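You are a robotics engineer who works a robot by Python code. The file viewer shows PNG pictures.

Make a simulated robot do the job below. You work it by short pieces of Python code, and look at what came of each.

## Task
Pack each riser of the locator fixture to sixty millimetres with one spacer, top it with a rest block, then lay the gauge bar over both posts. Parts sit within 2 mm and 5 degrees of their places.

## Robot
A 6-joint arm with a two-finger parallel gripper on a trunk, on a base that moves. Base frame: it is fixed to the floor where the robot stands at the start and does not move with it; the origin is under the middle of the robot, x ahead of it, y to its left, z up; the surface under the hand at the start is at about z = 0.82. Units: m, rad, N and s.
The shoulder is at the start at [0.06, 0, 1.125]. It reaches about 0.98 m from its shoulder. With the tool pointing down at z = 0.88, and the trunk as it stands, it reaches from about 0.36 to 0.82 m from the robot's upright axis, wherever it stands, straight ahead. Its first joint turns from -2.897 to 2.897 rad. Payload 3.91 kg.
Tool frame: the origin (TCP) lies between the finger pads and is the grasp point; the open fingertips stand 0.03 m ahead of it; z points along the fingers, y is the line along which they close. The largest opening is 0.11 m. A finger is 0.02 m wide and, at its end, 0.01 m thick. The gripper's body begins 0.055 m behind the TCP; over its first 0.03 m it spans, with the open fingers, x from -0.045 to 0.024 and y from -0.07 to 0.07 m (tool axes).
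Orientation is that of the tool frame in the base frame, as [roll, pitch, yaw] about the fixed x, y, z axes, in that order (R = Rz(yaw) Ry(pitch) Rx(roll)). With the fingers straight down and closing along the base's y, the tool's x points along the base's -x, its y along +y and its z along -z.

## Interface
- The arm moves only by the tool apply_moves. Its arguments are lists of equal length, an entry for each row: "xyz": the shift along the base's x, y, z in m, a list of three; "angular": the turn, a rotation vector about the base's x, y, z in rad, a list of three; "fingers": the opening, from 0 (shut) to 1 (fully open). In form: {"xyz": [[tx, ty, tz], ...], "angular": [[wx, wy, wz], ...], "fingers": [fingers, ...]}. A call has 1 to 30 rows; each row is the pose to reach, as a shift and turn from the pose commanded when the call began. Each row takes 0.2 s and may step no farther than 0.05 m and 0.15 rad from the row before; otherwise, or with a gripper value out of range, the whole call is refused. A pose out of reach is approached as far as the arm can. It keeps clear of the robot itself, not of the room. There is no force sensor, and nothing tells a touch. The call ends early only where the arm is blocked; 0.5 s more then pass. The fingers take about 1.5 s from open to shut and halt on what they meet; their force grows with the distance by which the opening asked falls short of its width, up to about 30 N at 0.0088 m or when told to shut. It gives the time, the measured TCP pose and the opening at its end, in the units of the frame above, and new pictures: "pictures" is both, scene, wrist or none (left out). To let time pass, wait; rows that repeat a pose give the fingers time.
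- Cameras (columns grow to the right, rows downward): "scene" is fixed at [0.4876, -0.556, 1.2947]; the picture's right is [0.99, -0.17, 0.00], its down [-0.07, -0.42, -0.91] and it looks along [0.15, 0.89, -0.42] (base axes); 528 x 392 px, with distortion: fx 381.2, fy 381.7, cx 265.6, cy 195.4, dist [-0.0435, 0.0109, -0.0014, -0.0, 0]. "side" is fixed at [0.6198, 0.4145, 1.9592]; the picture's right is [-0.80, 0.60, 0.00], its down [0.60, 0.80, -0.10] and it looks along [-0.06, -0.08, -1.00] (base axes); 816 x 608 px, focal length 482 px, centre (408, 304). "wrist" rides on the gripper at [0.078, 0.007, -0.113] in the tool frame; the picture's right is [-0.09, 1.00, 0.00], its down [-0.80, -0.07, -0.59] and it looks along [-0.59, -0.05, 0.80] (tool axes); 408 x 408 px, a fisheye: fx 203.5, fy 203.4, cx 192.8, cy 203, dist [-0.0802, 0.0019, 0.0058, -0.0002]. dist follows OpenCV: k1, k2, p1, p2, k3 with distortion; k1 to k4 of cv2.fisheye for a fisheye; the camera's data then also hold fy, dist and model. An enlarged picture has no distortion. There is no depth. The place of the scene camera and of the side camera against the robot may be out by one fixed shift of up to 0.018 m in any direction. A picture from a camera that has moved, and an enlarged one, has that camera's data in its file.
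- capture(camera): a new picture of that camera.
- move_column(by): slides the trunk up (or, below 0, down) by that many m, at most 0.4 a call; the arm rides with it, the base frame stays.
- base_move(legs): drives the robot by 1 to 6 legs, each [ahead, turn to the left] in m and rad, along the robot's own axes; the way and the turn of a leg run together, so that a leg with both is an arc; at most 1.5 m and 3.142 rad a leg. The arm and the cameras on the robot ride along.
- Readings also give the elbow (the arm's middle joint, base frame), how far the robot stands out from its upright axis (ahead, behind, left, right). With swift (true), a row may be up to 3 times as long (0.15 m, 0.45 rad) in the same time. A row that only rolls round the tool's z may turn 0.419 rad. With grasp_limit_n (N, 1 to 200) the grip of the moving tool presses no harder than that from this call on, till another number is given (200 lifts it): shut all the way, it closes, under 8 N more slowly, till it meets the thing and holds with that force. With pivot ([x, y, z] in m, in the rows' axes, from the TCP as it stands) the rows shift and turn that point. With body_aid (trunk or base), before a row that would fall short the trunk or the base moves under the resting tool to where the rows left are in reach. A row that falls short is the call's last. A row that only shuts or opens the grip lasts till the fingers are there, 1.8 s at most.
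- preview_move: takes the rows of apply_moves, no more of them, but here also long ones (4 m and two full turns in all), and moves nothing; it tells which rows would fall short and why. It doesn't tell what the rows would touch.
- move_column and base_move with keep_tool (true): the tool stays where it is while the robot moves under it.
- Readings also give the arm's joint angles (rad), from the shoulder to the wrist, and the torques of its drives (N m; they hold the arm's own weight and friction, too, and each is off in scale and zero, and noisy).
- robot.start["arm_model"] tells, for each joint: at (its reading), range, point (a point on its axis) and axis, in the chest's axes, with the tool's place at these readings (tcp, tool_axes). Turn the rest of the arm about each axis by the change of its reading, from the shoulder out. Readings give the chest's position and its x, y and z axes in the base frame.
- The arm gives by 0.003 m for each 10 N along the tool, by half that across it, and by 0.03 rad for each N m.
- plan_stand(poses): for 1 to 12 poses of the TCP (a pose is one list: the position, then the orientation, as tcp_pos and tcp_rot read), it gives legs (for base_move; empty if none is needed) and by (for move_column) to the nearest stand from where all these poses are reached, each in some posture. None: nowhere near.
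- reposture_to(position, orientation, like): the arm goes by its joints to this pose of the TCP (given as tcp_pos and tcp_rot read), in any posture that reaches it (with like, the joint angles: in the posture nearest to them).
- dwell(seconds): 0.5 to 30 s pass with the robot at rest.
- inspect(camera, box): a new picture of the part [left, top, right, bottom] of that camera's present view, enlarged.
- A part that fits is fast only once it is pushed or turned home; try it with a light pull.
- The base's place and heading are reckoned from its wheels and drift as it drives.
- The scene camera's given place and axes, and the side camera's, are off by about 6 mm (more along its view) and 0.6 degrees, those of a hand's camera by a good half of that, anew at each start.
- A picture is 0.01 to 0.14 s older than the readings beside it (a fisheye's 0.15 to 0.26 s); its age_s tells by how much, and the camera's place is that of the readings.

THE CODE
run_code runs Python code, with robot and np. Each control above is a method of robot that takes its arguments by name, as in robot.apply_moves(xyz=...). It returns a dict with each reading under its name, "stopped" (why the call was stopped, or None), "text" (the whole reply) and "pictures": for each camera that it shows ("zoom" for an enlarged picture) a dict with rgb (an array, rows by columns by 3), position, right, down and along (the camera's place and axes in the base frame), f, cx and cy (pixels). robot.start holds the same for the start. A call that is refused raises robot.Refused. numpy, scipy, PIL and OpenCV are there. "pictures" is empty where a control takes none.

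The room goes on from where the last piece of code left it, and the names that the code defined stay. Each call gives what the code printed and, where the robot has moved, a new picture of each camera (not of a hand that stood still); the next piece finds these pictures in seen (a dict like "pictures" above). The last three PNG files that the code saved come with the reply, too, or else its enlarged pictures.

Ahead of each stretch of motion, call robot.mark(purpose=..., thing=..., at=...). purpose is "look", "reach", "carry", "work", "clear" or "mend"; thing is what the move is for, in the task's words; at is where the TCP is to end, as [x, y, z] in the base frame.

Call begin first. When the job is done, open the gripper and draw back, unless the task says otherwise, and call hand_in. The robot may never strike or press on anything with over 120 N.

Request:
begin()

```text
The code runs in /workdir/runs/start0.
time_s: 0.0
tcp_pos: [0.4345, -0.0194, 1.2253]
tcp_rot: [-3.141, 0.0, -3.141]
finger_gap: 0.1099
joint angles: [0.052, -0.054, 0.0, 1.988, 0.0, 1.206, -0.052]
joint torques: [0.13, -9.75, -0.93, -9.11, 0.0, -0.07, 0.03]
elbow: [0.076, 0.0003, 1.5271]
trunk travel left (down, up): [-0.55, 0.06]
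robot x, y, heading: [0.0011, -0.0014, -0.001]
stands out: [0.48, 0.26, 0.263, 0.263]
chest position: [-0.0005, -0.0002, 1.1256]
chest axes: [[1.0, 0.0, -0.0001], [0.0, 1.0, 0.0], [0.0001, 0.0, 1.0]]
at 0 s; pictures: scene, wrist, side
```

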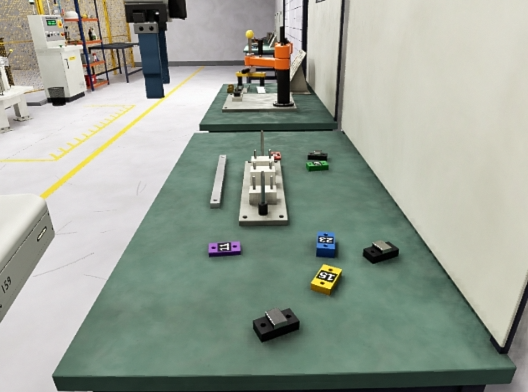

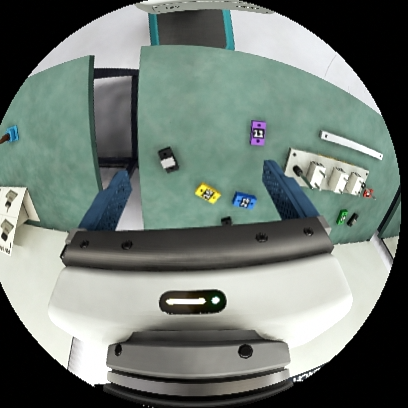

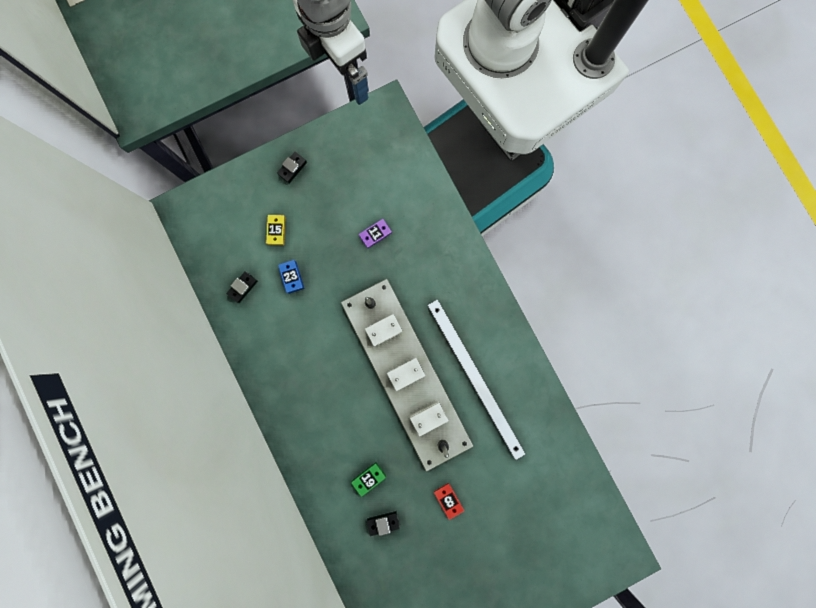

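```python
import numpy as np, cv2, json
from PIL import Image
s=robot.start
print({k:v for k,v in s.items() if k not in ('pictures',)})
for k,p in s['pictures'].items():
    print(k,{a:(b if a!='rgb' else b.shape) for a,b in p.items()})
Z={}
def zoom(cam,box,name):
    r=robot.inspect(camera=cam,box=box)
    p=r['pictures']['zoom']; Z[name]=p
    Image.fromarray(p['rgb']).save(name+'.png')
    print(name,{a:(b if a!='rgb' else b.shape) for a,b in p.items()})
    return p
zoom('side',[320,265,540,485],'z1')
zoom('scene',[200,120,340,240],'z2')
zoom('scene',[195,215,415,355],'z3')
```

```text
{'stopped': None, 'text': 'time_s: 0.0\ntcp_pos: [0.4345, -0.0194, 1.2253]\ntcp_rot: [-3.141, 0.0, -3.141]\nfinger_gap: 0.1099\njoint angles: [0.052, -0.054, 0.0, 1.988, 0.0, 1.206, -0.052]\njoint torques: [0.13, -9.75, -0.93, -9.11, 0.0, -0.07, 0.03]\nelbow: [0.076, 0.0003, 1.5271]\ntrunk travel left (down, up): [-0.55, 0.06]\nrobot x, y, heading: [0.0011, -0.0014, -0.001]\nstands out: [0.48, 0.26, 0.263, 0.263]\nchest position: [-0.0005, -0.0002, 1.1256]\nchest axes: [[1.0, 0.0, -0.0001], [0.0, 1.0, 0.0], [0.0001, 0.0, 1.0]]', 'time_s': 0.0, 'tcp_pos': [0.4345, -0.0194, 1.2253], 'tcp_rot': [-3.141, 0.0, -3.141], 'finger_gap': 0.1099, 'joint angles': [0.052, -0.054, 0.0, 1.988, 0.0, 1.206, -0.052], 'joint torques': [0.13, -9.75, -0.93, -9.11, 0.0, -0.07, 0.03], 'elbow': [0.076, 0.0003, 1.5271], 'trunk travel left (down, up)': [-0.55, 0.06], 'robot x, y, heading': [0.0011, -0.0014, -0.001], 'stands out': [0.48, 0.26, 0.263, 0.263], 'chest position': [-0.0005, -0.0002, 1.1256], 'chest axes': [[1.0, 0.0, -0.0001], [0.0, 1.0, 0.0], [0.0001, 0.0, 1.0]], 'arm_model': {'at': [0.05184, -0.05376, 0.0, 1.9888, -0.00017, 1.20655, -0.05149], 'range': [[-2.86234, 2.86234], [-1.46608, 2.05949], [0.0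, 0.0], [0.03491, 2.56563], [-2.86234, 2.86234], [-2.00713, 2.00713], [-3.00197, 3.00197]], 'point': [[0.0599, 0.0, -0.1598], [0.0599, 0.0, 0.0002], [0.0535, 0.0003, 0.12], [0.0761, -0.0009, 0.4016], [0.2001, -0.0073, 0.3948], [0.4348, -0.0195, 0.3052], [0.4349, -0.0195, 0.2352]], 'axis': [[0.0001, 0.0, -1.0], [0.0517, 0.9987, 0.0], [0.0, 0.0, 0.0], [0.0517, 0.9987, 0.0], [0.9332, -0.0483, -0.3561], [0.0517, 0.9987, -0.0001], [0.0001, -0.0001, -1.0]], 'slides': [False, False, False, False, False, False, False], 'tcp': [0.4349, -0.0195, 0.1002], 'tool_axes': [[-1.0, 0.0002, -0.0001], [0.0002, 1.0, -0.0001], [0.0001, -0.0001, -1.0]]}}
scene {'position': array([ 0.4876, -0.556 ,  1.2947]), 'right': array([ 0.9854, -0.1703,  0.    ]), 'down': array([-0.0717, -0.4152, -0.9069]), 'along': array([ 0.1544,  0.8937, -0.4213]), 'f': 381.2, 'cx': 265.6, 'cy': 195.4, 'fy': 381.7, 'dist': array([-0.0435,  0.0109, -0.0014, -0.    ,  0.    ]), 'model': 'radial', 'age_s': 0.03, 'rgb': (392, 528, 3)}
wrist {'position': array([ 0.3565, -0.0112,  1.338 ]), 'right': array([ 8.850e-02,  9.961e-01, -8.000e-04]), 'down': array([ 0.801 , -0.0706,  0.5945]), 'along': array([ 0.5921, -0.0532, -0.8041]), 'f': 203.5, 'cx': 192.8, 'cy': 203.0, 'fy': 203.4, 'dist': array([-0.0802,  0.0019,  0.0058, -0.0002]), 'model': 'fisheye', 'age_s': 0.22, 'rgb': (408, 408, 3)}
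side {'position': array([0.6198, 0.4145, 1.9592]), 'right': array([-0.8014,  0.5982,  0.    ]), 'down': array([ 0.5954,  0.7976, -0.0963]), 'along': array([-0.0576, -0.0772, -0.9954]), 'f': 482.0, 'cx': 408.0, 'cy': 304.0, 'age_s': 0.031, 'rgb': (608, 816, 3)}
z1 {'position': array([0.6198, 0.4145, 1.9592]), 'right': array([-0.8014,  0.5982,  0.    ]), 'down': array([ 0.5954,  0.7976, -0.0963]), 'along': array([-0.0576, -0.0772, -0.9954]), 'f': 1332.0, 'cx': 347.2, 'cy': 107.8, 'age_s': 0.031, 'rgb': (608, 816, 3)}
z2 {'position': array([ 0.4876, -0.556 ,  1.2947]), 'right': array([ 0.9854, -0.1703,  0.    ]), 'down': array([-0.0717, -0.4152, -0.9069]), 'along': array([ 0.1544,  0.8937, -0.4213]), 'f': 1245.5, 'cx': 249.5, 'cy': 246.6, 'age_s': 0.03, 'rgb': (393, 528, 3)}
z3 {'position': array([ 0.4876, -0.556 ,  1.2947]), 'right': array([ 0.9854, -0.1703,  0.    ]), 'down': array([-0.0717, -0.4152, -0.9069]), 'along': array([ 0.1544,  0.8937, -0.4213]), 'f': 903.0, 'cx': 168.8, 'cy': -18.7, 'age_s': 0.03, 'rgb': (393, 528, 3)}
at 0 s; pictures: z1.png, z2.png, z3.png
```

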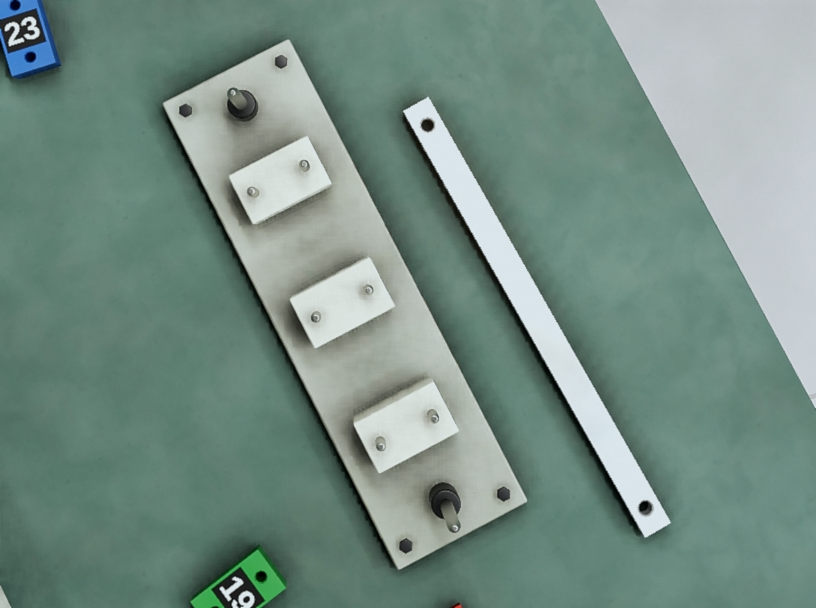

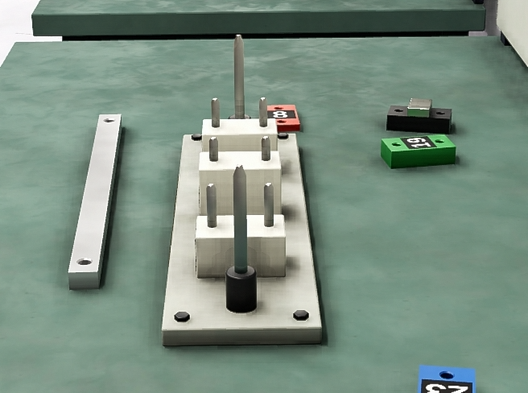

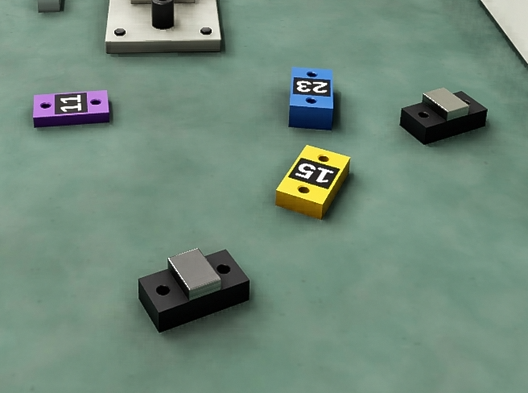

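```python
zoom('scene',[232,125,298,191],'z4')
zoom('scene',[232,165,298,231],'z5')
zoom('wrist',[280,120,390,230],'z6')
```

```text
z4 {'position': array([ 0.4876, -0.556 ,  1.2947]), 'right': array([ 0.9854, -0.1703,  0.    ]), 'down': array([-0.0717, -0.4152, -0.9069]), 'along': array([ 0.1544,  0.8937, -0.4213]), 'f': 2267.8, 'cx': 267.4, 'cy': 418.6, 'age_s': 0.03, 'rgb': (393, 528, 3)}
z5 {'position': array([ 0.4876, -0.556 ,  1.2947]), 'right': array([ 0.9854, -0.1703,  0.    ]), 'down': array([-0.0717, -0.4152, -0.9069]), 'along': array([ 0.1544,  0.8937, -0.4213]), 'f': 2270.7, 'cx': 267.4, 'cy': 180.8, 'age_s': 0.03, 'rgb': (393, 528, 3)}
z6 {'position': array([ 0.3565, -0.0112,  1.338 ]), 'right': array([ 8.850e-02,  9.961e-01, -8.000e-04]), 'down': array([ 0.801 , -0.0706,  0.5945]), 'along': array([ 0.5921, -0.0532, -0.8041]), 'f': 170.8, 'cx': 41.5, 'cy': 366.1, 'age_s': 0.22, 'rgb': (408, 408, 3)}
at 0 s; pictures: z4.png, z5.png, z6.png
```

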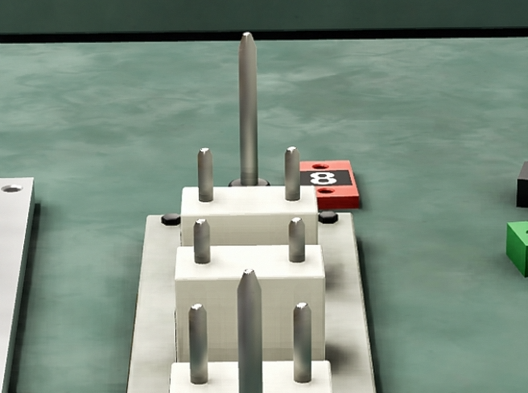

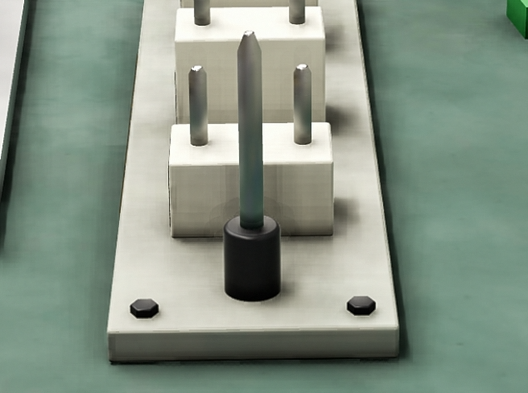

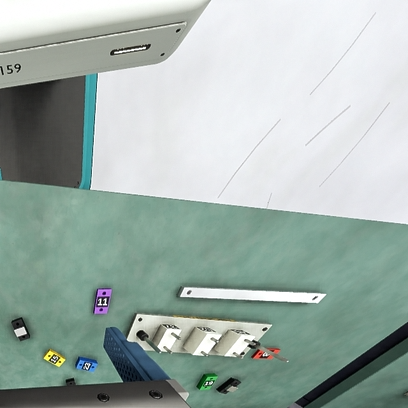

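```python
zoom('wrist',[305,155,370,200],'z7')
zoom('wrist',[308,160,340,192],'z8')
zoom('wrist',[335,165,367,197],'z9')
```

```text
z7 {'position': array([ 0.3565, -0.0112,  1.338 ]), 'right': array([ 8.850e-02,  9.961e-01, -8.000e-04]), 'down': array([ 0.801 , -0.0706,  0.5945]), 'along': array([ 0.5921, -0.0532, -0.8041]), 'f': 529.4, 'cx': -336.1, 'cy': 309.0, 'age_s': 0.22, 'rgb': (408, 408, 3)}
z8 {'position': array([ 0.3565, -0.0112,  1.338 ]), 'right': array([ 8.850e-02,  9.961e-01, -8.000e-04]), 'down': array([ 0.801 , -0.0706,  0.5945]), 'along': array([ 0.5921, -0.0532, -0.8041]), 'f': 1300.9, 'cx': -856.3, 'cy': 429.6, 'age_s': 0.22, 'rgb': (408, 408, 3)}
z9 {'position': array([ 0.3565, -0.0112,  1.338 ]), 'right': array([ 8.850e-02,  9.961e-01, -8.000e-04]), 'down': array([ 0.801 , -0.0706,  0.5945]), 'along': array([ 0.5921, -0.0532, -0.8041]), 'f': 935.2, 'cx': -835.6, 'cy': 357.1, 'age_s': 0.22, 'rgb': (408, 408, 3)}
at 0 s; pictures: z7.png, z8.png, z9.png
```

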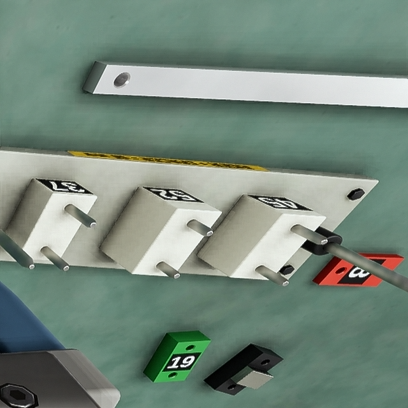

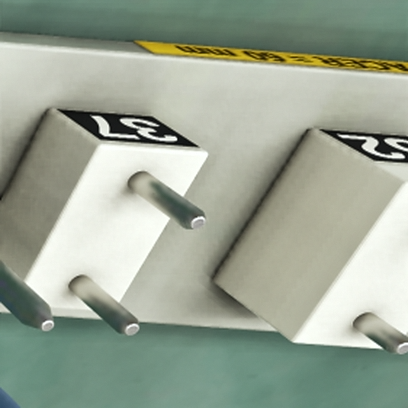

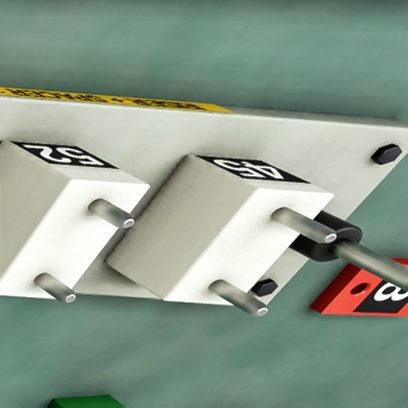

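```python
def ray(p,u,v):
    if p.get('model')=='fisheye':
        K=np.array([[p['f'],0,p['cx']],[0,p['fy'],p['cy']],[0,0,1.]])
        x,y=cv2.fisheye.undistortPoints(np.array([[[u,v]]],float),K,np.array(p['dist'],float))[0,0]
    elif p.get('model')=='radial':
        K=np.array([[p['f'],0,p['cx']],[0,p['fy'],p['cy']],[0,0,1.]])
        x,y=cv2.undistortPoints(np.array([[[u,v]]],float),K,np.array(p['dist'],float))[0,0]
    else:
        x=(u-p['cx'])/p['f']; y=(v-p['cy'])/p.get('fy',p['f'])
    d=x*np.array(p['right'])+y*np.array(p['down'])+np.array(p['along'])
    return np.array(p['position']),d/np.linalg.norm(d)
def onz(p,u,v,z):
    o,d=ray(p,u,v); return o+d*(z-o[2])/d[2]
def tri(obs):
    A=np.zeros((3,3));b=np.zeros(3);rs=[]
    for p,u,v in obs:
        o,d=ray(p,u,v);M=np.eye(3)-np.outer(d,d);A+=M;b+=M@o;rs.append((o,M))
    X=np.linalg.solve(A,b)
    return X,[np.linalg.norm(M@(X-o)) for o,M in rs]
np.set_printoptions(precision=4,suppress=True)
S=robot.start['pictures']['side']
for n,(u,v) in dict(r1=(292,167),y15=(275,229),b23=(291,276),r2=(241,287),p11=(375,233),g19=(368,479),r3=(382,524),red8=(449,501),ris37=(383,330),ris52=(406,374),ris45=(429,419),bar=(476,379),tc1=(398,80),tc2=(661,568),tc3=(152,200)).items():
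    print(n,onz(S,u,v,0.83))
zoom('side',[335,270,437,372],'s_a')
zoom('side',[385,380,487,482],'s_b')
zoom('side',[215,205,317,307],'s_c')
```

```text
r1 [ 0.5802 -0.1079  0.83  ]
y15 [ 0.7014 -0.0075  0.83  ]
b23 [0.7366 0.1079 0.83  ]
r2 [0.8464 0.0587 0.83  ]
p11 [0.5157 0.1433 0.83  ]
g19 [0.8665 0.5929 0.83  ]
r3 [0.8994 0.6911 0.83  ]
red8 [0.7481 0.7415 0.83  ]
ris37 [0.638  0.3409 0.83  ]
ris52 [0.6558 0.4549 0.83  ]
ris45 [0.6747 0.5688 0.83  ]
bar [0.5326 0.5612 0.83  ]
tc1 [ 0.2425 -0.1322  0.83  ]
tc2 [0.4559 1.1402 0.83  ]
tc3 [ 0.8974 -0.2424  0.83  ]
s_a {'position': array([0.6198, 0.4145, 1.9592]), 'right': array([-0.8014,  0.5982,  0.    ]), 'down': array([ 0.5954,  0.7976, -0.0963]), 'along': array([-0.0576, -0.0772, -0.9954]), 'f': 2873.0, 'cx': 539.1, 'cy': 202.7, 'age_s': 0.031, 'rgb': (608, 816, 3)}
s_b {'position': array([0.6198, 0.4145, 1.9592]), 'right': array([-0.8014,  0.5982,  0.    ]), 'down': array([ 0.5954,  0.7976, -0.0963]), 'along': array([-0.0576, -0.0772, -0.9954]), 'f': 2873.0, 'cx': 241.1, 'cy': -453.0, 'age_s': 0.031, 'rgb': (608, 816, 3)}
s_c {'position': array([0.6198, 0.4145, 1.9592]), 'right': array([-0.8014,  0.5982,  0.    ]), 'down': array([ 0.5954,  0.7976, -0.0963]), 'along': array([-0.0576, -0.0772, -0.9954]), 'f': 2873.0, 'cx': 1254.4, 'cy': 590.1, 'age_s': 0.031, 'rgb': (608, 816, 3)}
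at 0 s; pictures: s_a.png, s_b.png, s_c.png
```

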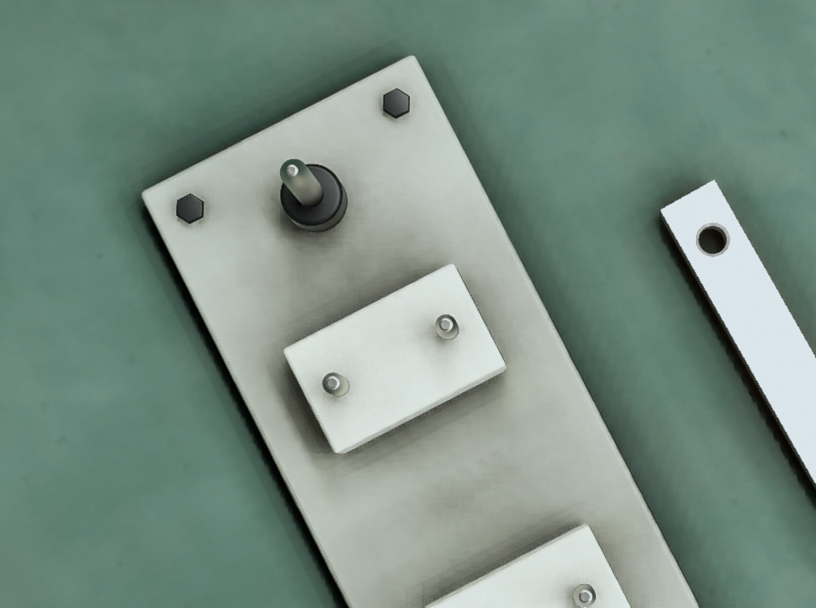

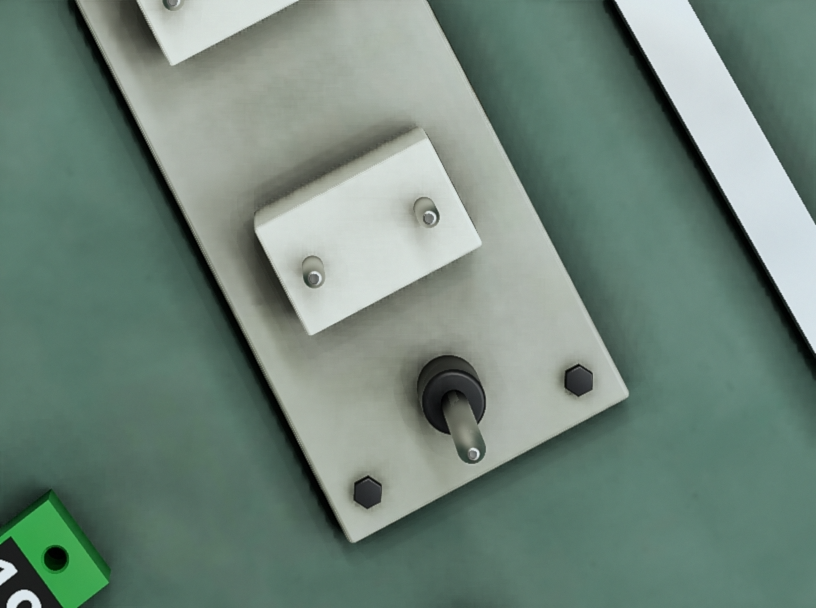

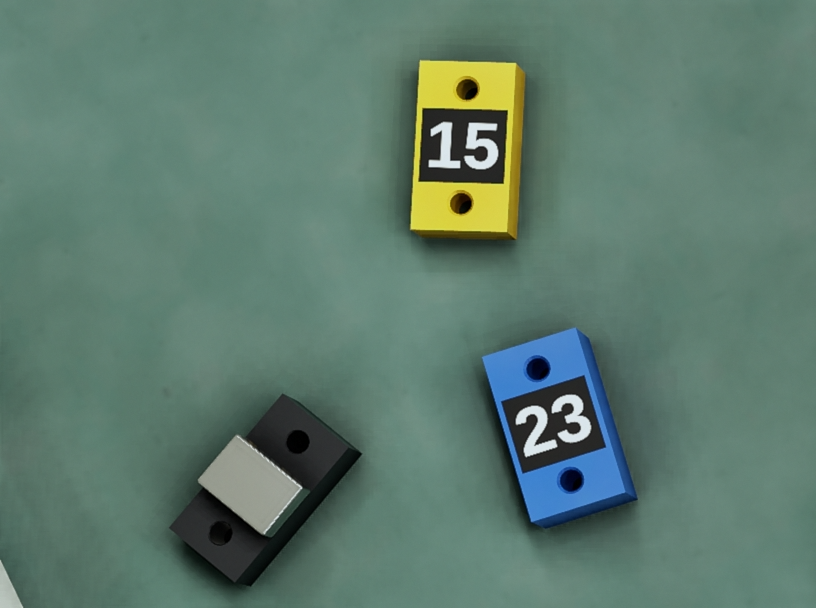

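```python
zoom('side',[355,455,457,557],'s_d')
zoom('side',[430,425,532,527],'s_e')
zoom('side',[270,140,372,242],'s_f')
```

```text
s_d {'position': array([0.6198, 0.4145, 1.9592]), 'right': array([-0.8014,  0.5982,  0.    ]), 'down': array([ 0.5954,  0.7976, -0.0963]), 'along': array([-0.0576, -0.0772, -0.9954]), 'f': 2873.0, 'cx': 419.9, 'cy': -900.1, 'age_s': 0.031, 'rgb': (608, 816, 3)}
s_e {'position': array([0.6198, 0.4145, 1.9592]), 'right': array([-0.8014,  0.5982,  0.    ]), 'down': array([ 0.5954,  0.7976, -0.0963]), 'along': array([-0.0576, -0.0772, -0.9954]), 'f': 2873.0, 'cx': -27.1, 'cy': -721.3, 'age_s': 0.031, 'rgb': (608, 816, 3)}
s_f {'position': array([0.6198, 0.4145, 1.9592]), 'right': array([-0.8014,  0.5982,  0.    ]), 'down': array([ 0.5954,  0.7976, -0.0963]), 'along': array([-0.0576, -0.0772, -0.9954]), 'f': 2873.0, 'cx': 926.6, 'cy': 977.6, 'age_s': 0.031, 'rgb': (608, 816, 3)}
at 0 s; pictures: s_d.png, s_e.png, s_f.png
```

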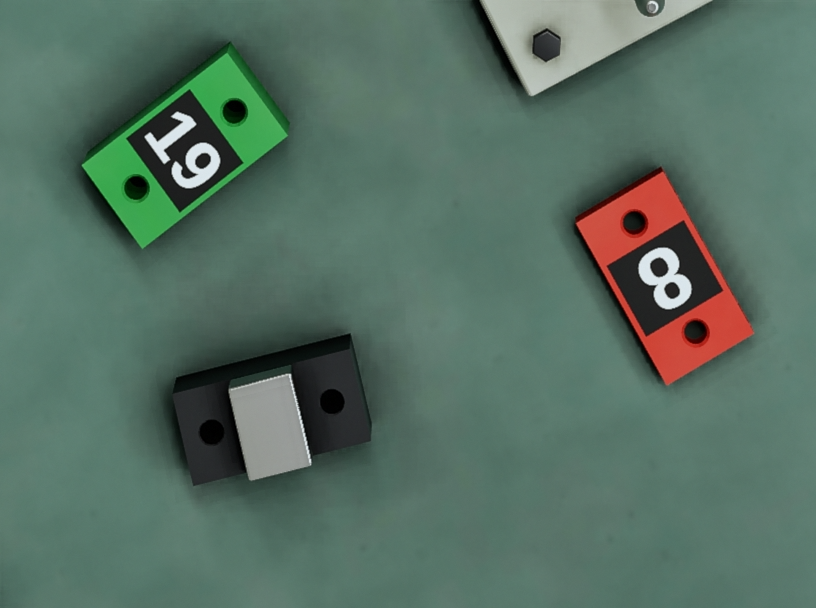

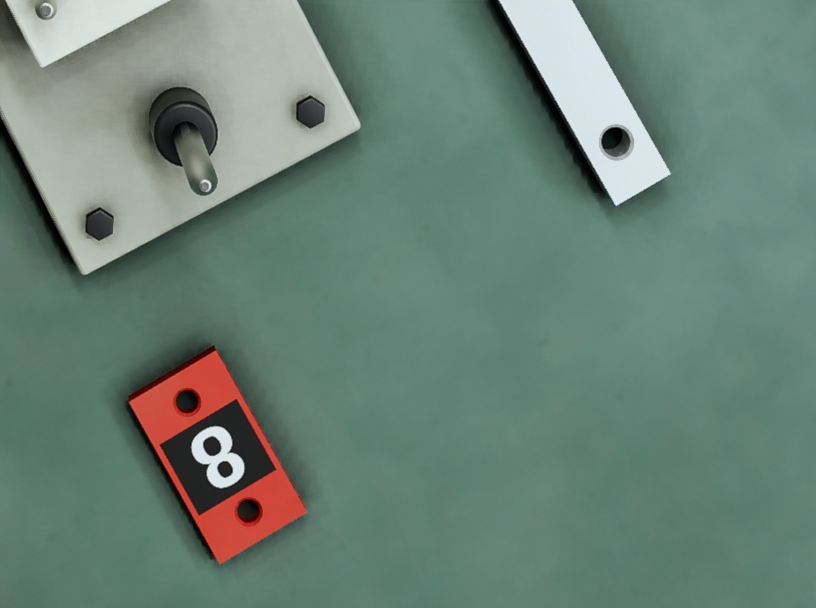

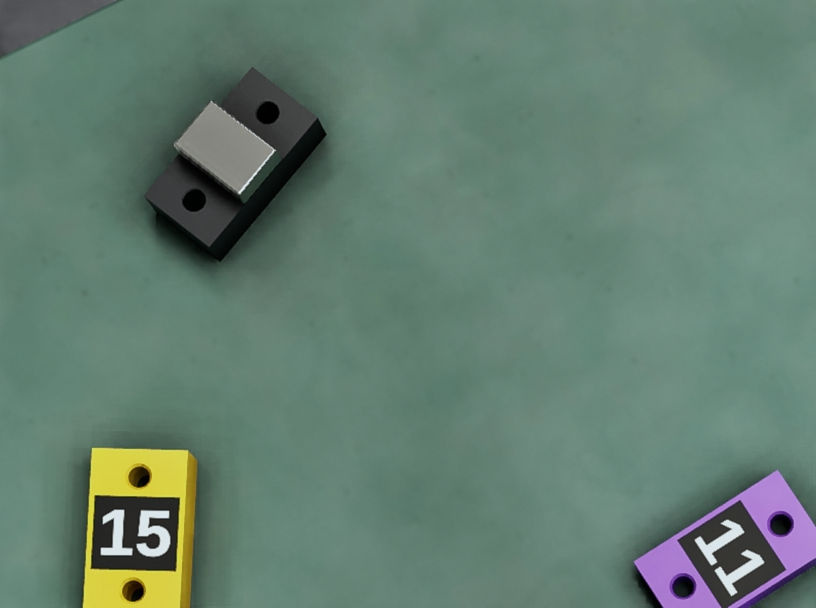

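```python
zoom('scene',[300,228,366,294],'c_a')
zoom('scene',[243,293,309,359],'c_b')
zoom('scene',[345,220,411,286],'c_c')
```

```text
c_a {'position': array([ 0.4876, -0.556 ,  1.2947]), 'right': array([ 0.9854, -0.1703,  0.    ]), 'down': array([-0.0717, -0.4152, -0.9069]), 'along': array([ 0.1544,  0.8937, -0.4213]), 'f': 2250.7, 'cx': -136.0, 'cy': -192.8, 'age_s': 0.03, 'rgb': (393, 528, 3)}
c_b {'position': array([ 0.4876, -0.556 ,  1.2947]), 'right': array([ 0.9854, -0.1703,  0.    ]), 'down': array([-0.0717, -0.4152, -0.9069]), 'along': array([ 0.1544,  0.8937, -0.4213]), 'f': 2225.4, 'cx': 202.7, 'cy': -571.2, 'age_s': 0.03, 'rgb': (393, 528, 3)}
c_c {'position': array([ 0.4876, -0.556 ,  1.2947]), 'right': array([ 0.9854, -0.1703,  0.    ]), 'down': array([-0.0717, -0.4152, -0.9069]), 'along': array([ 0.1544,  0.8937, -0.4213]), 'f': 2242.1, 'cx': -401.7, 'cy': -145.1, 'age_s': 0.03, 'rgb': (393, 528, 3)}
at 0 s; pictures: c_a.png, c_b.png, c_c.png
```

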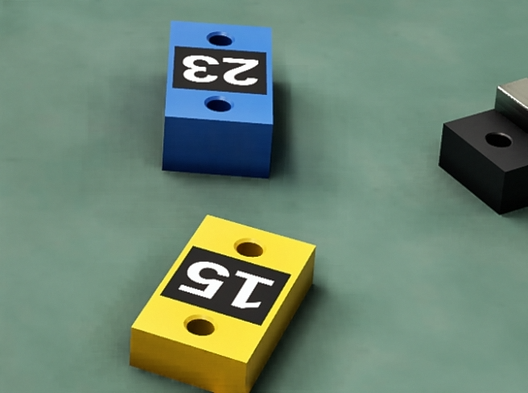

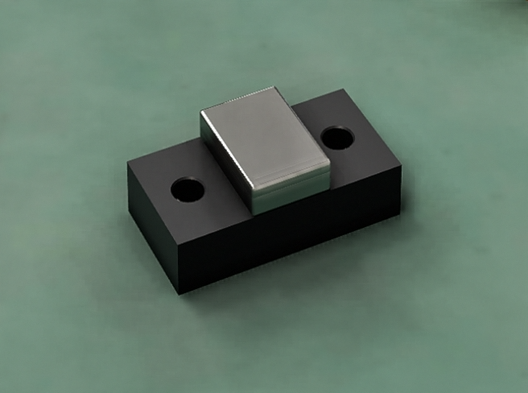

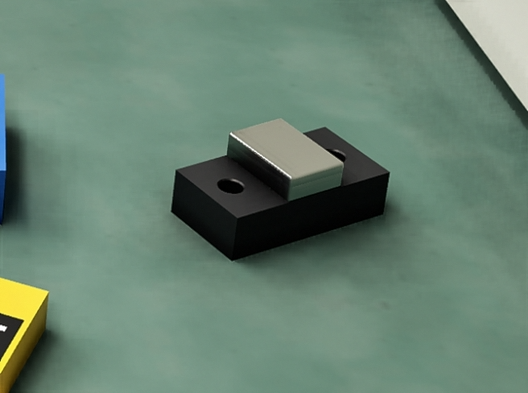

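```python
zoom('scene',[272,128,338,194],'c_d')
zoom('scene',[185,148,251,214],'c_e')
zoom('side',[355,322,457,424],'s_g')
```

```text
c_d {'position': array([ 0.4876, -0.556 ,  1.2947]), 'right': array([ 0.9854, -0.1703,  0.    ]), 'down': array([-0.0717, -0.4152, -0.9069]), 'along': array([ 0.1544,  0.8937, -0.4213]), 'f': 2264.9, 'cx': 29.4, 'cy': 400.7, 'age_s': 0.03, 'rgb': (393, 528, 3)}
c_e {'position': array([ 0.4876, -0.556 ,  1.2947]), 'right': array([ 0.9854, -0.1703,  0.    ]), 'down': array([-0.0717, -0.4152, -0.9069]), 'along': array([ 0.1544,  0.8937, -0.4213]), 'f': 2267.8, 'cx': 547.6, 'cy': 281.9, 'age_s': 0.03, 'rgb': (393, 528, 3)}
s_g {'position': array([0.6198, 0.4145, 1.9592]), 'right': array([-0.8014,  0.5982,  0.    ]), 'down': array([ 0.5954,  0.7976, -0.0963]), 'along': array([-0.0576, -0.0772, -0.9954]), 'f': 2873.0, 'cx': 419.9, 'cy': -107.3, 'age_s': 0.031, 'rgb': (608, 816, 3)}
at 0 s; pictures: c_d.png, c_e.png, s_g.png
```

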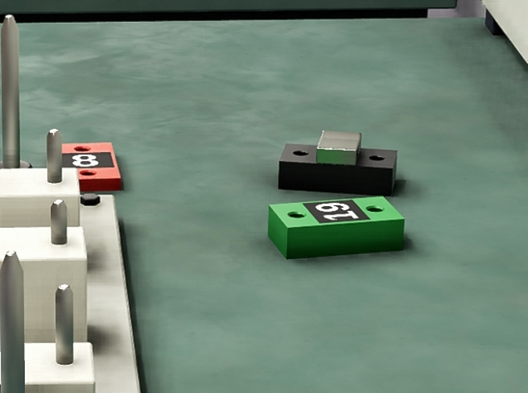

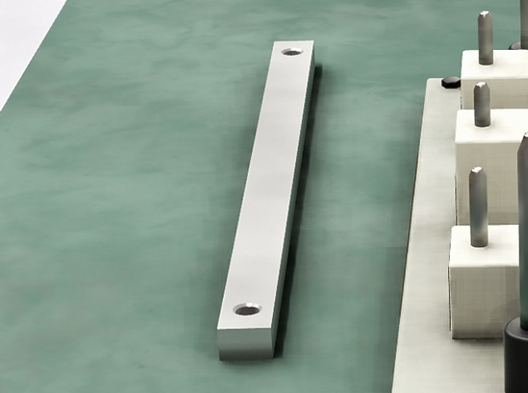

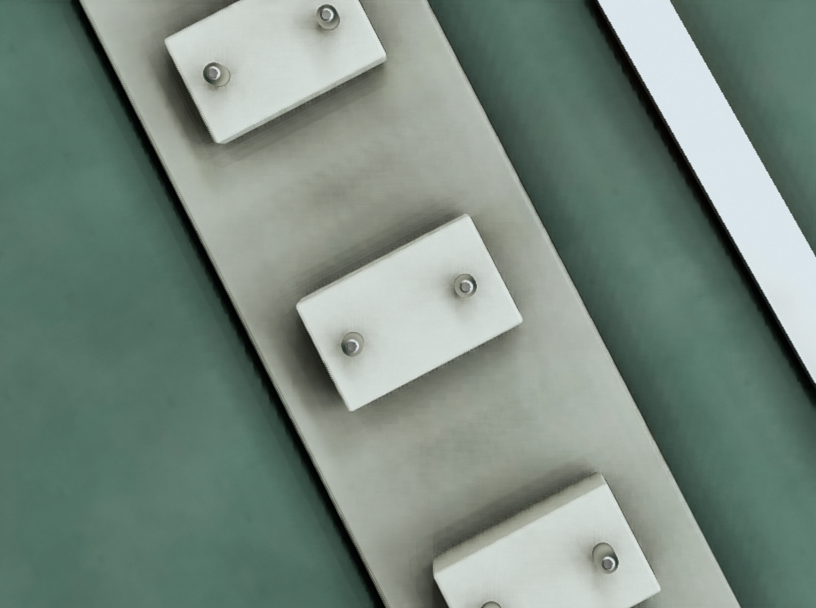

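```python
zoom('wrist',[192,165,260,233],'w_a')
zoom('wrist',[135,125,203,193],'w_b')
zoom('wrist',[240,115,308,183],'w_c')
```

```text
w_a {'position': array([ 0.3565, -0.0112,  1.338 ]), 'right': array([ 0.0885,  0.9961, -0.0008]), 'down': array([ 0.801 , -0.0706,  0.5945]), 'along': array([ 0.5921, -0.0532, -0.8041]), 'f': 1146.5, 'cx': 4.4, 'cy': 228.4, 'age_s': 0.22, 'rgb': (408, 408, 3)}
w_b {'position': array([ 0.3565, -0.0112,  1.338 ]), 'right': array([ 0.0885,  0.9961, -0.0008]), 'down': array([ 0.801 , -0.0706,  0.5945]), 'along': array([ 0.5921, -0.0532, -0.8041]), 'f': 1087.2, 'cx': 345.9, 'cy': 461.8, 'age_s': 0.22, 'rgb': (408, 408, 3)}
w_c {'position': array([ 0.3565, -0.0112,  1.338 ]), 'right': array([ 0.0885,  0.9961, -0.0008]), 'down': array([ 0.801 , -0.0706,  0.5945]), 'along': array([ 0.5921, -0.0532, -0.8041]), 'f': 826.1, 'cx': -196.7, 'cy': 476.7, 'age_s': 0.22, 'rgb': (408, 408, 3)}
at 0 s; pictures: w_a.png, w_b.png, w_c.png
```

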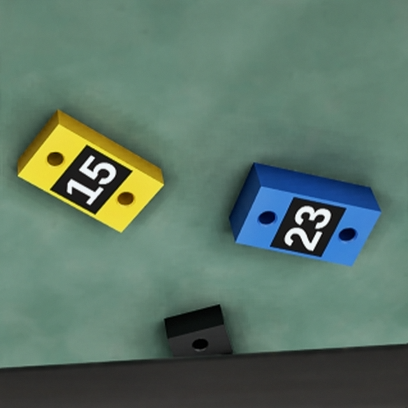

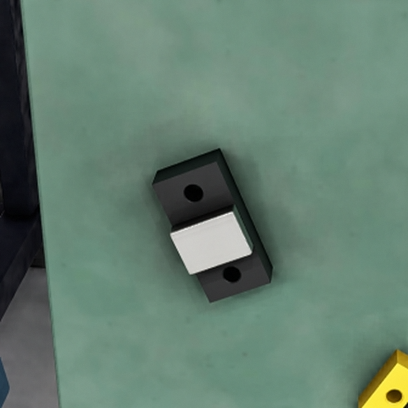

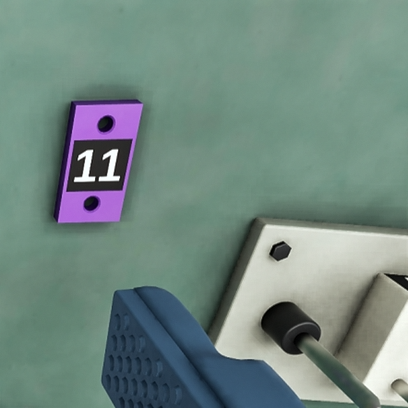

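```python
zoom('scene',[110,0,220,110],'c_g')
zoom('side',[280,5,390,115],'s_h')
zoom('wrist',[318,118,386,186],'w_d')
```

```text
c_g {'position': array([ 0.4876, -0.556 ,  1.2947]), 'right': array([ 0.9854, -0.1703,  0.    ]), 'down': array([-0.0717, -0.4152, -0.9069]), 'along': array([ 0.1544,  0.8937, -0.4213]), 'f': 1330.0, 'cx': 619.3, 'cy': 690.6, 'age_s': 0.03, 'rgb': (393, 528, 3)}
s_h {'position': array([0.6198, 0.4145, 1.9592]), 'right': array([-0.8014,  0.5982,  0.    ]), 'down': array([ 0.5954,  0.7976, -0.0963]), 'along': array([-0.0576, -0.0772, -0.9954]), 'f': 2664.0, 'cx': 811.5, 'cy': 1652.7, 'age_s': 0.031, 'rgb': (608, 816, 3)}
w_d {'position': array([ 0.3565, -0.0112,  1.338 ]), 'right': array([ 0.0885,  0.9961, -0.0008]), 'down': array([ 0.801 , -0.0706,  0.5945]), 'along': array([ 0.5921, -0.0532, -0.8041]), 'f': 199.6, 'cx': -20.3, 'cy': 427.9, 'age_s': 0.22, 'rgb': (408, 408, 3)}
at 0 s; pictures: c_g.png, s_h.png, w_d.png
```

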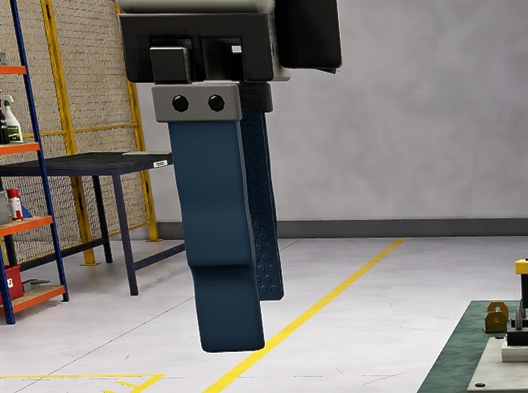

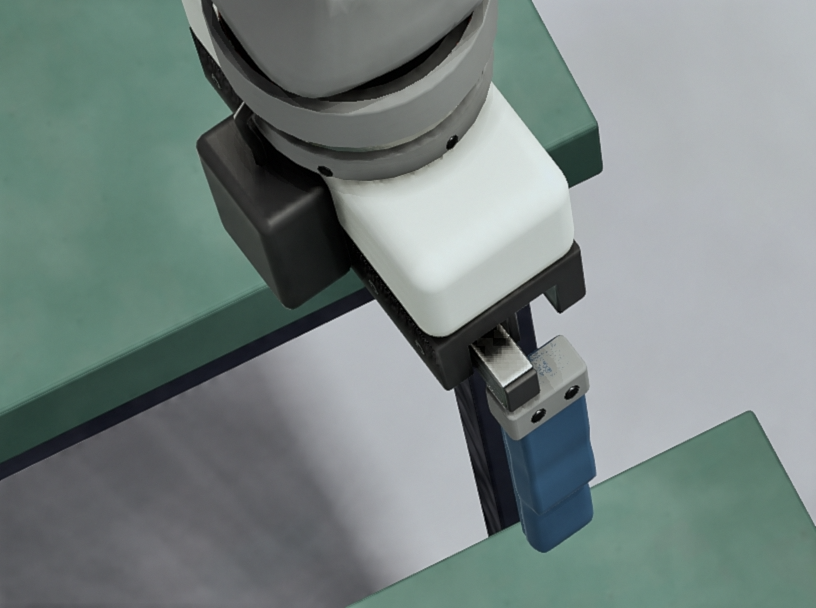

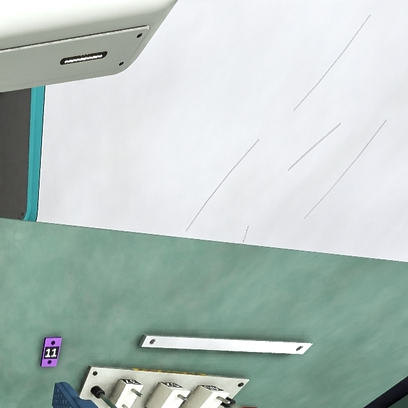

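```python
from scipy.spatial.transform import Rotation as Rot
from scipy.optimize import least_squares
OBS=[]
def add(pic,**kw):
    for n,(u,v) in kw.items(): OBS.append((pic,n,u,v))
add('s_a',B1=(190,208),B2=(396,103),P1=(292,170),a_f=(331,383),a_n=(446,324),bar1=(712.5,239.5))
add('s_b',B3=(367.5,492),B4=(578.5,380),P2=(473,454),c_f=(314,277),c_n=(429,217))
add('s_g',b_f=(351,345),b_n=(465.5,286.5))
add('s_c',y1=(467,89),y2=(461,202),bl1=(537,368),bl2=(570.5,480),r2a=(297.5,441),r2b=(220,533))
add('s_d',g1=(234.5,111),g2=(136.5,188),r3a=(332,401),r3b=(211.5,432),red1=(634.5,222.5),red2=(696,332))
add('s_e',bar2=(616.5,142.5))
add('s_f',r1a=(267.5,112.5),r1b=(194,200),p1=(780,523),p2=(683,586))
add('z4',P2=(247.5,33),c_n=(204.5,149),c_f=(291.5,148),b_n=(201.5,219.5),b_f=(296,218.5),P1=(249.5,269.5),a_n=(197.5,304.5),a_f=(302.5,303.5),B4=(171,217),B3=(328,215))
add('z5',B2=(144.5,305),B1=(361,302))
add('c_a',bl2=(220,38),bl1=(218,104),y2=(249,247.5),y1=(200,324.5))
add('c_b',r1a=(187,189),r1b=(337,137.5))
add('c_c',r2a=(230.5,185.5))
add('c_d',g1=(296,214),g2=(374,208.5),r3a=(300.5,153),r3b=(376.5,157.5),red2=(82,148.5),red1=(86.5,173))
add('c_e',bar1=(247,309),bar2=(292,51.5))
add('z8',a_n=(198,222),a_f=(131,329),P1=(47,325))
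add('z9',b_n=(128,223),b_f=(70,298),c_n=(330,238),c_f=(262,311),B4=(387,154))
add('w_a',y1=(55,159),y2=(126,198.5),bl1=(267,217.5),bl2=(347.5,234.5),r2a=(200,345))
add('w_b',r1a=(193.5,193),r1b=(232,274))
add('w_c',p1=(105.5,124),p2=(92,203.5),B2=(281,251))
add('z7',bar1=(122.5,79.5))
def camof(pic):
    p=Z[pic]
    if np.allclose(p['position'],[0.6198,0.4145,1.9592],atol=2e-3): return 'side'
    if np.allclose(p['position'],[0.4876,-0.556,1.2947],atol=2e-3): return 'scene'
    return 'wrist'
def Rcam(p):
    R=np.array([p['right'],p['down'],p['along']]).T
    U,_,V=np.linalg.svd(R); return U@V
def corr(p,e):
    # e: 3 rot (camera frame), 3 shift (camera frame)
    R=Rcam(p); q=dict(p); R2=R@Rot.from_rotvec(e[:3]).as_matrix()
    q['position']=np.array(p['position'])+R@e[3:6]; q['right'],q['down'],q['along']=R2.T
    return q
def proj(p,X):
    X=np.atleast_2d(X); R=np.array([p['right'],p['down'],p['along']]).T
    c=(X-p['position'])@R
    if p.get('model')=='fisheye':
        r=np.hypot(c[:,0],c[:,1]); th=np.arctan2(r,c[:,2]); k=p['dist']
        td=th*(1+k[0]*th**2+k[1]*th**4+k[2]*th**6+k[3]*th**8)
        return np.c_[p['f']*td*c[:,0]/r+p['cx'],p['fy']*td*c[:,1]/r+p['cy']]
    return np.c_[p['f']*c[:,0]/c[:,2]+p['cx'],p.get('fy',p['f'])*c[:,1]/c[:,2]+p['cy']]
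names=sorted({o[1] for o in OBS})
X0=np.array([tri([(Z[p],u,v) for p,n,u,v in OBS if n==nm])[0] if sum(o[1]==nm for o in OBS)>1 else [onz(Z[p],u,v,.84) for p,n,u,v in OBS if n==nm][0] for nm in names])
H=dict(y1=.015,y2=.015,bl1=.023,bl2=.023,g1=.019,g2=.019,red1=.008,red2=.008,p1=.011,p2=.011)
GR=[['r1a','r1b','r2a','r2b','r3a','r3b'],['bar1','bar2'],['B1','B2','B3','B4'],['P1','P2'],['a_n','a_f'],['b_n','b_f'],['c_n','c_f']]
def unpack(x):
    E=dict(side=x[0:6],scene=x[6:12],wrist=x[12:18]); sh=x[18:21]; z0=x[21]
    return E,sh,z0,dict(zip(names,x[22:].reshape(-1,3)))
def cp(pic,E,sh):
    c=camof(pic); q=corr(Z[pic],E[c])
    if c!='wrist': q['position']=q['position']+sh
    return q
def res(x):
    E,sh,z0,P=unpack(x); r=[]
    C={pic:cp(pic,E,sh) for pic in {o[0] for o in OBS}}
    for pic,n,u,v in OBS: r+=list((proj(C[pic],P[n])[0]-[u-0.0,v-0.0])/1.0)
    for c in('side','scene'): r+=list(E[c][:3]/0.007)+list(E[c][3:]/[.004,.004,.008])
    r+=list(E['wrist'][:3]/0.004)+list(E['wrist'][3:]/[.002,.002,.004])+list(sh/0.009)
    for n,h in H.items(): r.append((P[n][2]-z0-h)/0.0003)
    for g in GR:
        for n in g[1:]: r.append((P[n][2]-P[g[0]][2])/0.0003)
    return np.array(r)
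x0=np.r_[np.zeros(21),0.82,X0.ravel()]
sol=least_squares(res,x0,x_scale=0.001)
E,sh,z0,P=unpack(sol.x)
print(E,sh,z0,sol.cost)
for n in names: print(n,P[n],round(P[n][2]-z0,4))
r=res(sol.x)[:2*len(OBS)].reshape(-1,2)
print([(o[0],o[1],rr.round(1)) for o,rr in zip(OBS,r) if np.linalg.norm(rr)>1.3])
for a,b in [('y1','y2'),('bl1','bl2'),('g1','g2'),('red1','red2'),('p1','p2'),('r1a','r1b'),('r2a','r2b'),('r3a','r3b'),('a_n','a_f'),('b_n','b_f'),('c_n','c_f'),('bar1','bar2'),('P1','P2')]:
    d=P[b]-P[a]; print(a,b,(P[a]+P[b])/2,round(np.linalg.norm(d),4),round(np.degrees(np.arctan2(d[1],d[0])),2))
```

```text
{'side': array([-0.0009,  0.0012, -0.0011,  0.0004,  0.0001,  0.0021]), 'scene': array([ 0.0023, -0.001 ,  0.0098, -0.0004,  0.0018,  0.0005]), 'wrist': array([ 0.0001, -0.0012, -0.002 ,  0.0001,  0.0005, -0.0014])} [-0.0037 -0.0015 -0.0112] 0.8252556098977719 7.518589331388873
B1 [0.6607 0.2508 0.8444] 0.0191
B2 [0.5729 0.2653 0.8444] 0.0191
B3 [0.7256 0.6418 0.8444] 0.0191
B4 [0.6375 0.6564 0.8443] 0.0191
P1 [0.6201 0.2775 0.9563] 0.131
P2 [0.6785 0.6299 0.9562] 0.131
a_f [0.6541 0.3421 0.9137] 0.0884
a_n [0.6088 0.3497 0.9137] 0.0884
b_f [0.6716 0.4497 0.9138] 0.0885
b_n [0.6268 0.4573 0.9137] 0.0885
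bar1 [0.5062 0.3807 0.841 ] 0.0157
bar2 [0.5522 0.7349 0.841 ] 0.0157
bl1 [0.7225 0.0948 0.8482] 0.0229
bl2 [0.7375 0.1382 0.8483] 0.023
c_f [0.6893 0.5573 0.9138] 0.0885
c_n [0.6444 0.5648 0.9137] 0.0885
g1 [0.8331 0.5916 0.8443] 0.019
g2 [0.8787 0.5923 0.8442] 0.019
p1 [0.4899 0.15   0.8363] 0.011
p2 [0.5355 0.1476 0.8363] 0.011
r1a [ 0.5551 -0.1036  0.8433] 0.0181
r1b [ 0.5993 -0.0917  0.8432] 0.018
r2a [0.8142 0.0614 0.8434] 0.0182
r2b [0.8586 0.073  0.8433] 0.0181
r3a [0.8661 0.6972 0.8433] 0.0181
r3b [0.9083 0.6795 0.8433] 0.0181
red1 [0.7389 0.7158 0.8332] 0.008
red2 [0.7446 0.7611 0.8333] 0.008
y1 [ 0.6813 -0.0146  0.8402] 0.015
y2 [0.7093 0.0211 0.8403] 0.015
[]
y1 y2 [0.6953 0.0033 0.8403] 0.0454 51.84
bl1 bl2 [0.73   0.1165 0.8482] 0.0459 71.0
g1 g2 [0.8559 0.592  0.8443] 0.0456 0.79
red1 red2 [0.7417 0.7385 0.8332] 0.0457 82.87
p1 p2 [0.5127 0.1488 0.8363] 0.0457 -3.01
r1a r1b [ 0.5772 -0.0976  0.8433] 0.0458 14.99
r2a r2b [0.8364 0.0672 0.8434] 0.0459 14.59
r3a r3b [0.8872 0.6883 0.8433] 0.0457 -22.79
a_n a_f [0.6314 0.3459 0.9137] 0.046 -9.51
b_n b_f [0.6492 0.4535 0.9137] 0.0455 -9.72
c_n c_f [0.6668 0.5611 0.9137] 0.0455 -9.54
bar1 bar2 [0.5292 0.5578 0.841 ] 0.3573 82.59
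P1 P2 [0.6493 0.4537 0.9562] 0.3572 80.59
at 0 s; pictures: none, as the robot has not moved
```

```python
zoom('wrist',[60,20,200,180],'w_e')
zoom('side',[380,0,660,260],'s_i')
zoom('wrist',[130,0,260,70],'w_f')
```

```text
w_e {'position': array([ 0.3565, -0.0112,  1.338 ]), 'right': array([ 0.0885,  0.9961, -0.0008]), 'down': array([ 0.801 , -0.0706,  0.5945]), 'along': array([ 0.5921, -0.0532, -0.8041]), 'f': 185.3, 'cx': 397.2, 'cy': 397.2, 'age_s': 0.22, 'rgb': (408, 408, 3)}
s_i {'position': array([0.6198, 0.4145, 1.9592]), 'right': array([-0.8014,  0.5982,  0.    ]), 'down': array([ 0.5954,  0.7976, -0.0963]), 'along': array([-0.0576, -0.0772, -0.9954]), 'f': 1127.1, 'cx': 146.1, 'cy': 710.9, 'age_s': 0.031, 'rgb': (608, 816, 3)}
w_f {'position': array([ 0.3565, -0.0112,  1.338 ]), 'right': array([ 0.0885,  0.9961, -0.0008]), 'down': array([ 0.801 , -0.0706,  0.5945]), 'along': array([ 0.5921, -0.0532, -0.8041]), 'f': 95.1, 'cx': 203.8, 'cy': 203.8, 'age_s': 0.22, 'rgb': (408, 408, 3)}
at 0 s; pictures: w_e.png, s_i.png, w_f.png
```

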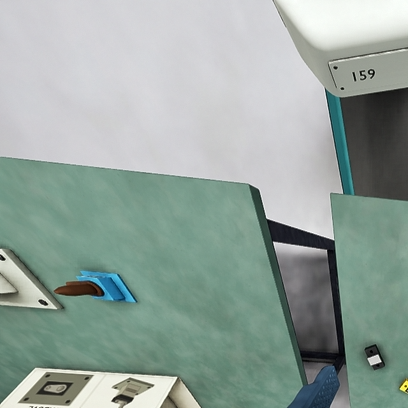

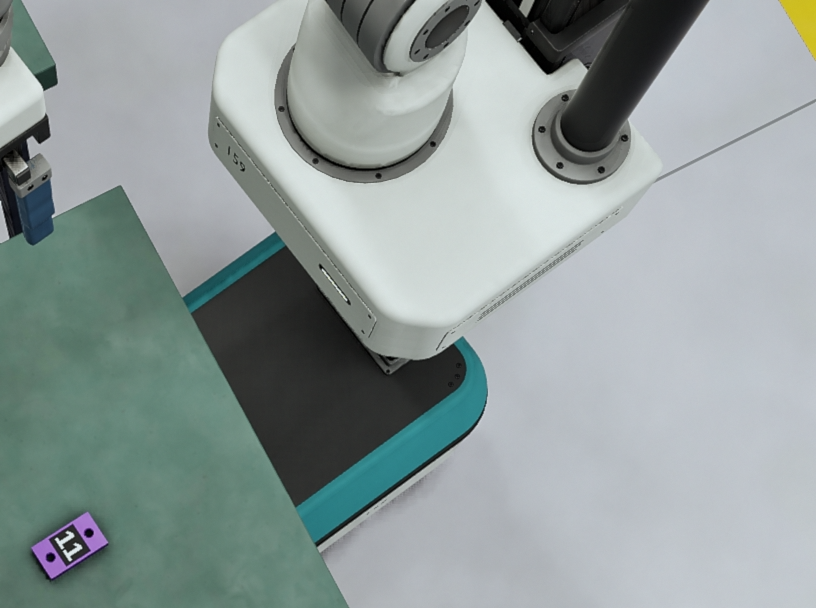

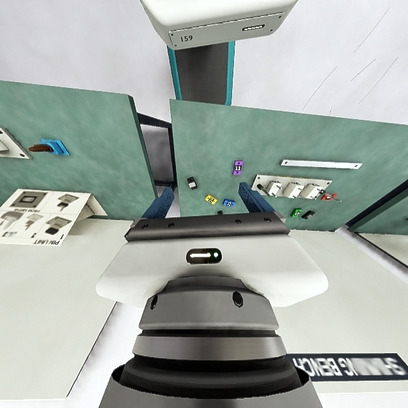

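```python
w=Z['w_e']
for n,(u,v,z) in dict(rt_corner=(249,185,.82),rt_edge=(0,157,.82),rt_far=(302,388,.82),legfoot=(333,244,0.0),legfoot2=(333,244,0.15),legrear=(342,358,0.15),mycorner=(331,193,.82)).items(): print(n,onz(w,u,v,z))
for z in(.2,.3,.4):
    print(z,'base',onz(Z['s_i'],470,375,z),onz(Z['s_i'],300,510,z),onz(Z['s_i'],190,312,z),onz(Z['s_i'],275,250,z), onz(w,354,195,z))
for z in(.9,.97):
    print(z,'chest',onz(Z['s_i'],215,100,z),onz(Z['s_i'],385,325,z),onz(Z['s_i'],660,170,z))
def rpy(yaw): return [np.pi,0,yaw]
def pose(x,y,z,ang): return [x,y,z,np.pi,0,np.radians(ang)+np.pi]
poses=[pose(.577,-.098,.85,15),pose(.695,.003,.85,52),pose(.73,.117,.85,71),pose(.838,.065,.85,15),pose(.889,.69,.85,-23),pose(.742,.741,.85,83),pose(.528,.559,.85,82),pose(.63,.345,.99,-10),pose(.667,.562,.99,-10),pose(.838,.065,.97,15),pose(.889,.69,.97,-23)]
r=robot.plan_stand(poses=poses); print(r['text'])
zoom('scene',[0,300,528,392],'c_h')
zoom('side',[90,90,250,220],'s_j')
```

```text
rt_corner [ 0.2183 -0.2796  0.82  ]
rt_edge [ 0.1471 -0.7017  0.82  ]
rt_far [ 0.6716 -0.3603  0.82  ]
legfoot [ 0.2524 -0.3623  0.    ]
legfoot2 [ 0.2641 -0.323   0.15  ]
legrear [ 0.8629 -0.4393  0.15  ]
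mycorner [ 0.2421 -0.1288  0.82  ]
0.2 base [-0.227   0.1543  0.2   ] [0.1286 0.1669 0.2   ] [ 0.0717 -0.2007  0.2   ] [-0.1029 -0.2018  0.2   ] [ 0.1195 -0.1745  0.2   ]
0.3 base [-0.1789  0.1691  0.3   ] [0.1565 0.181  0.3   ] [ 0.1028 -0.1657  0.3   ] [-0.0618 -0.1668  0.3   ] [ 0.1403 -0.1601  0.3   ]
0.4 base [-0.1308  0.1839  0.4   ] [0.1844 0.195  0.4   ] [ 0.134  -0.1308  0.4   ] [-0.0207 -0.1318  0.4   ] [ 0.1611 -0.1458  0.4   ]
0.9 chest [ 0.1377 -0.1166  0.9   ] [0.1451 0.1685 0.9   ] [-0.1711  0.2056  0.9   ]
0.97 chest [ 0.1696 -0.0815  0.97  ] [0.1765 0.1848 0.97  ] [-0.1188  0.2194  0.97  ]
legs: [[0.0, 1.03], [0.4373, 0.0], [0.0, -1.03]]
by: 0.0
c_h {'position': array([ 0.4876, -0.556 ,  1.2947]), 'right': array([ 0.9854, -0.1703,  0.    ]), 'down': array([-0.0717, -0.4152, -0.9069]), 'along': array([ 0.1544,  0.8937, -0.4213]), 'f': 370.2, 'cx': 265.5, 'cy': 194.0, 'age_s': 0.03, 'rgb': (393, 528, 3)}
s_j {'position': array([0.6198, 0.4145, 1.9592]), 'right': array([-0.8014,  0.5982,  0.    ]), 'down': array([ 0.5954,  0.7976, -0.0963]), 'along': array([-0.0576, -0.0772, -0.9954]), 'f': 2254.2, 'cx': 1521.1, 'cy': 1000.9, 'age_s': 0.031, 'rgb': (608, 816, 3)}
at 0 s; pictures: scene, wrist, side, c_h.png, s_j.png
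```

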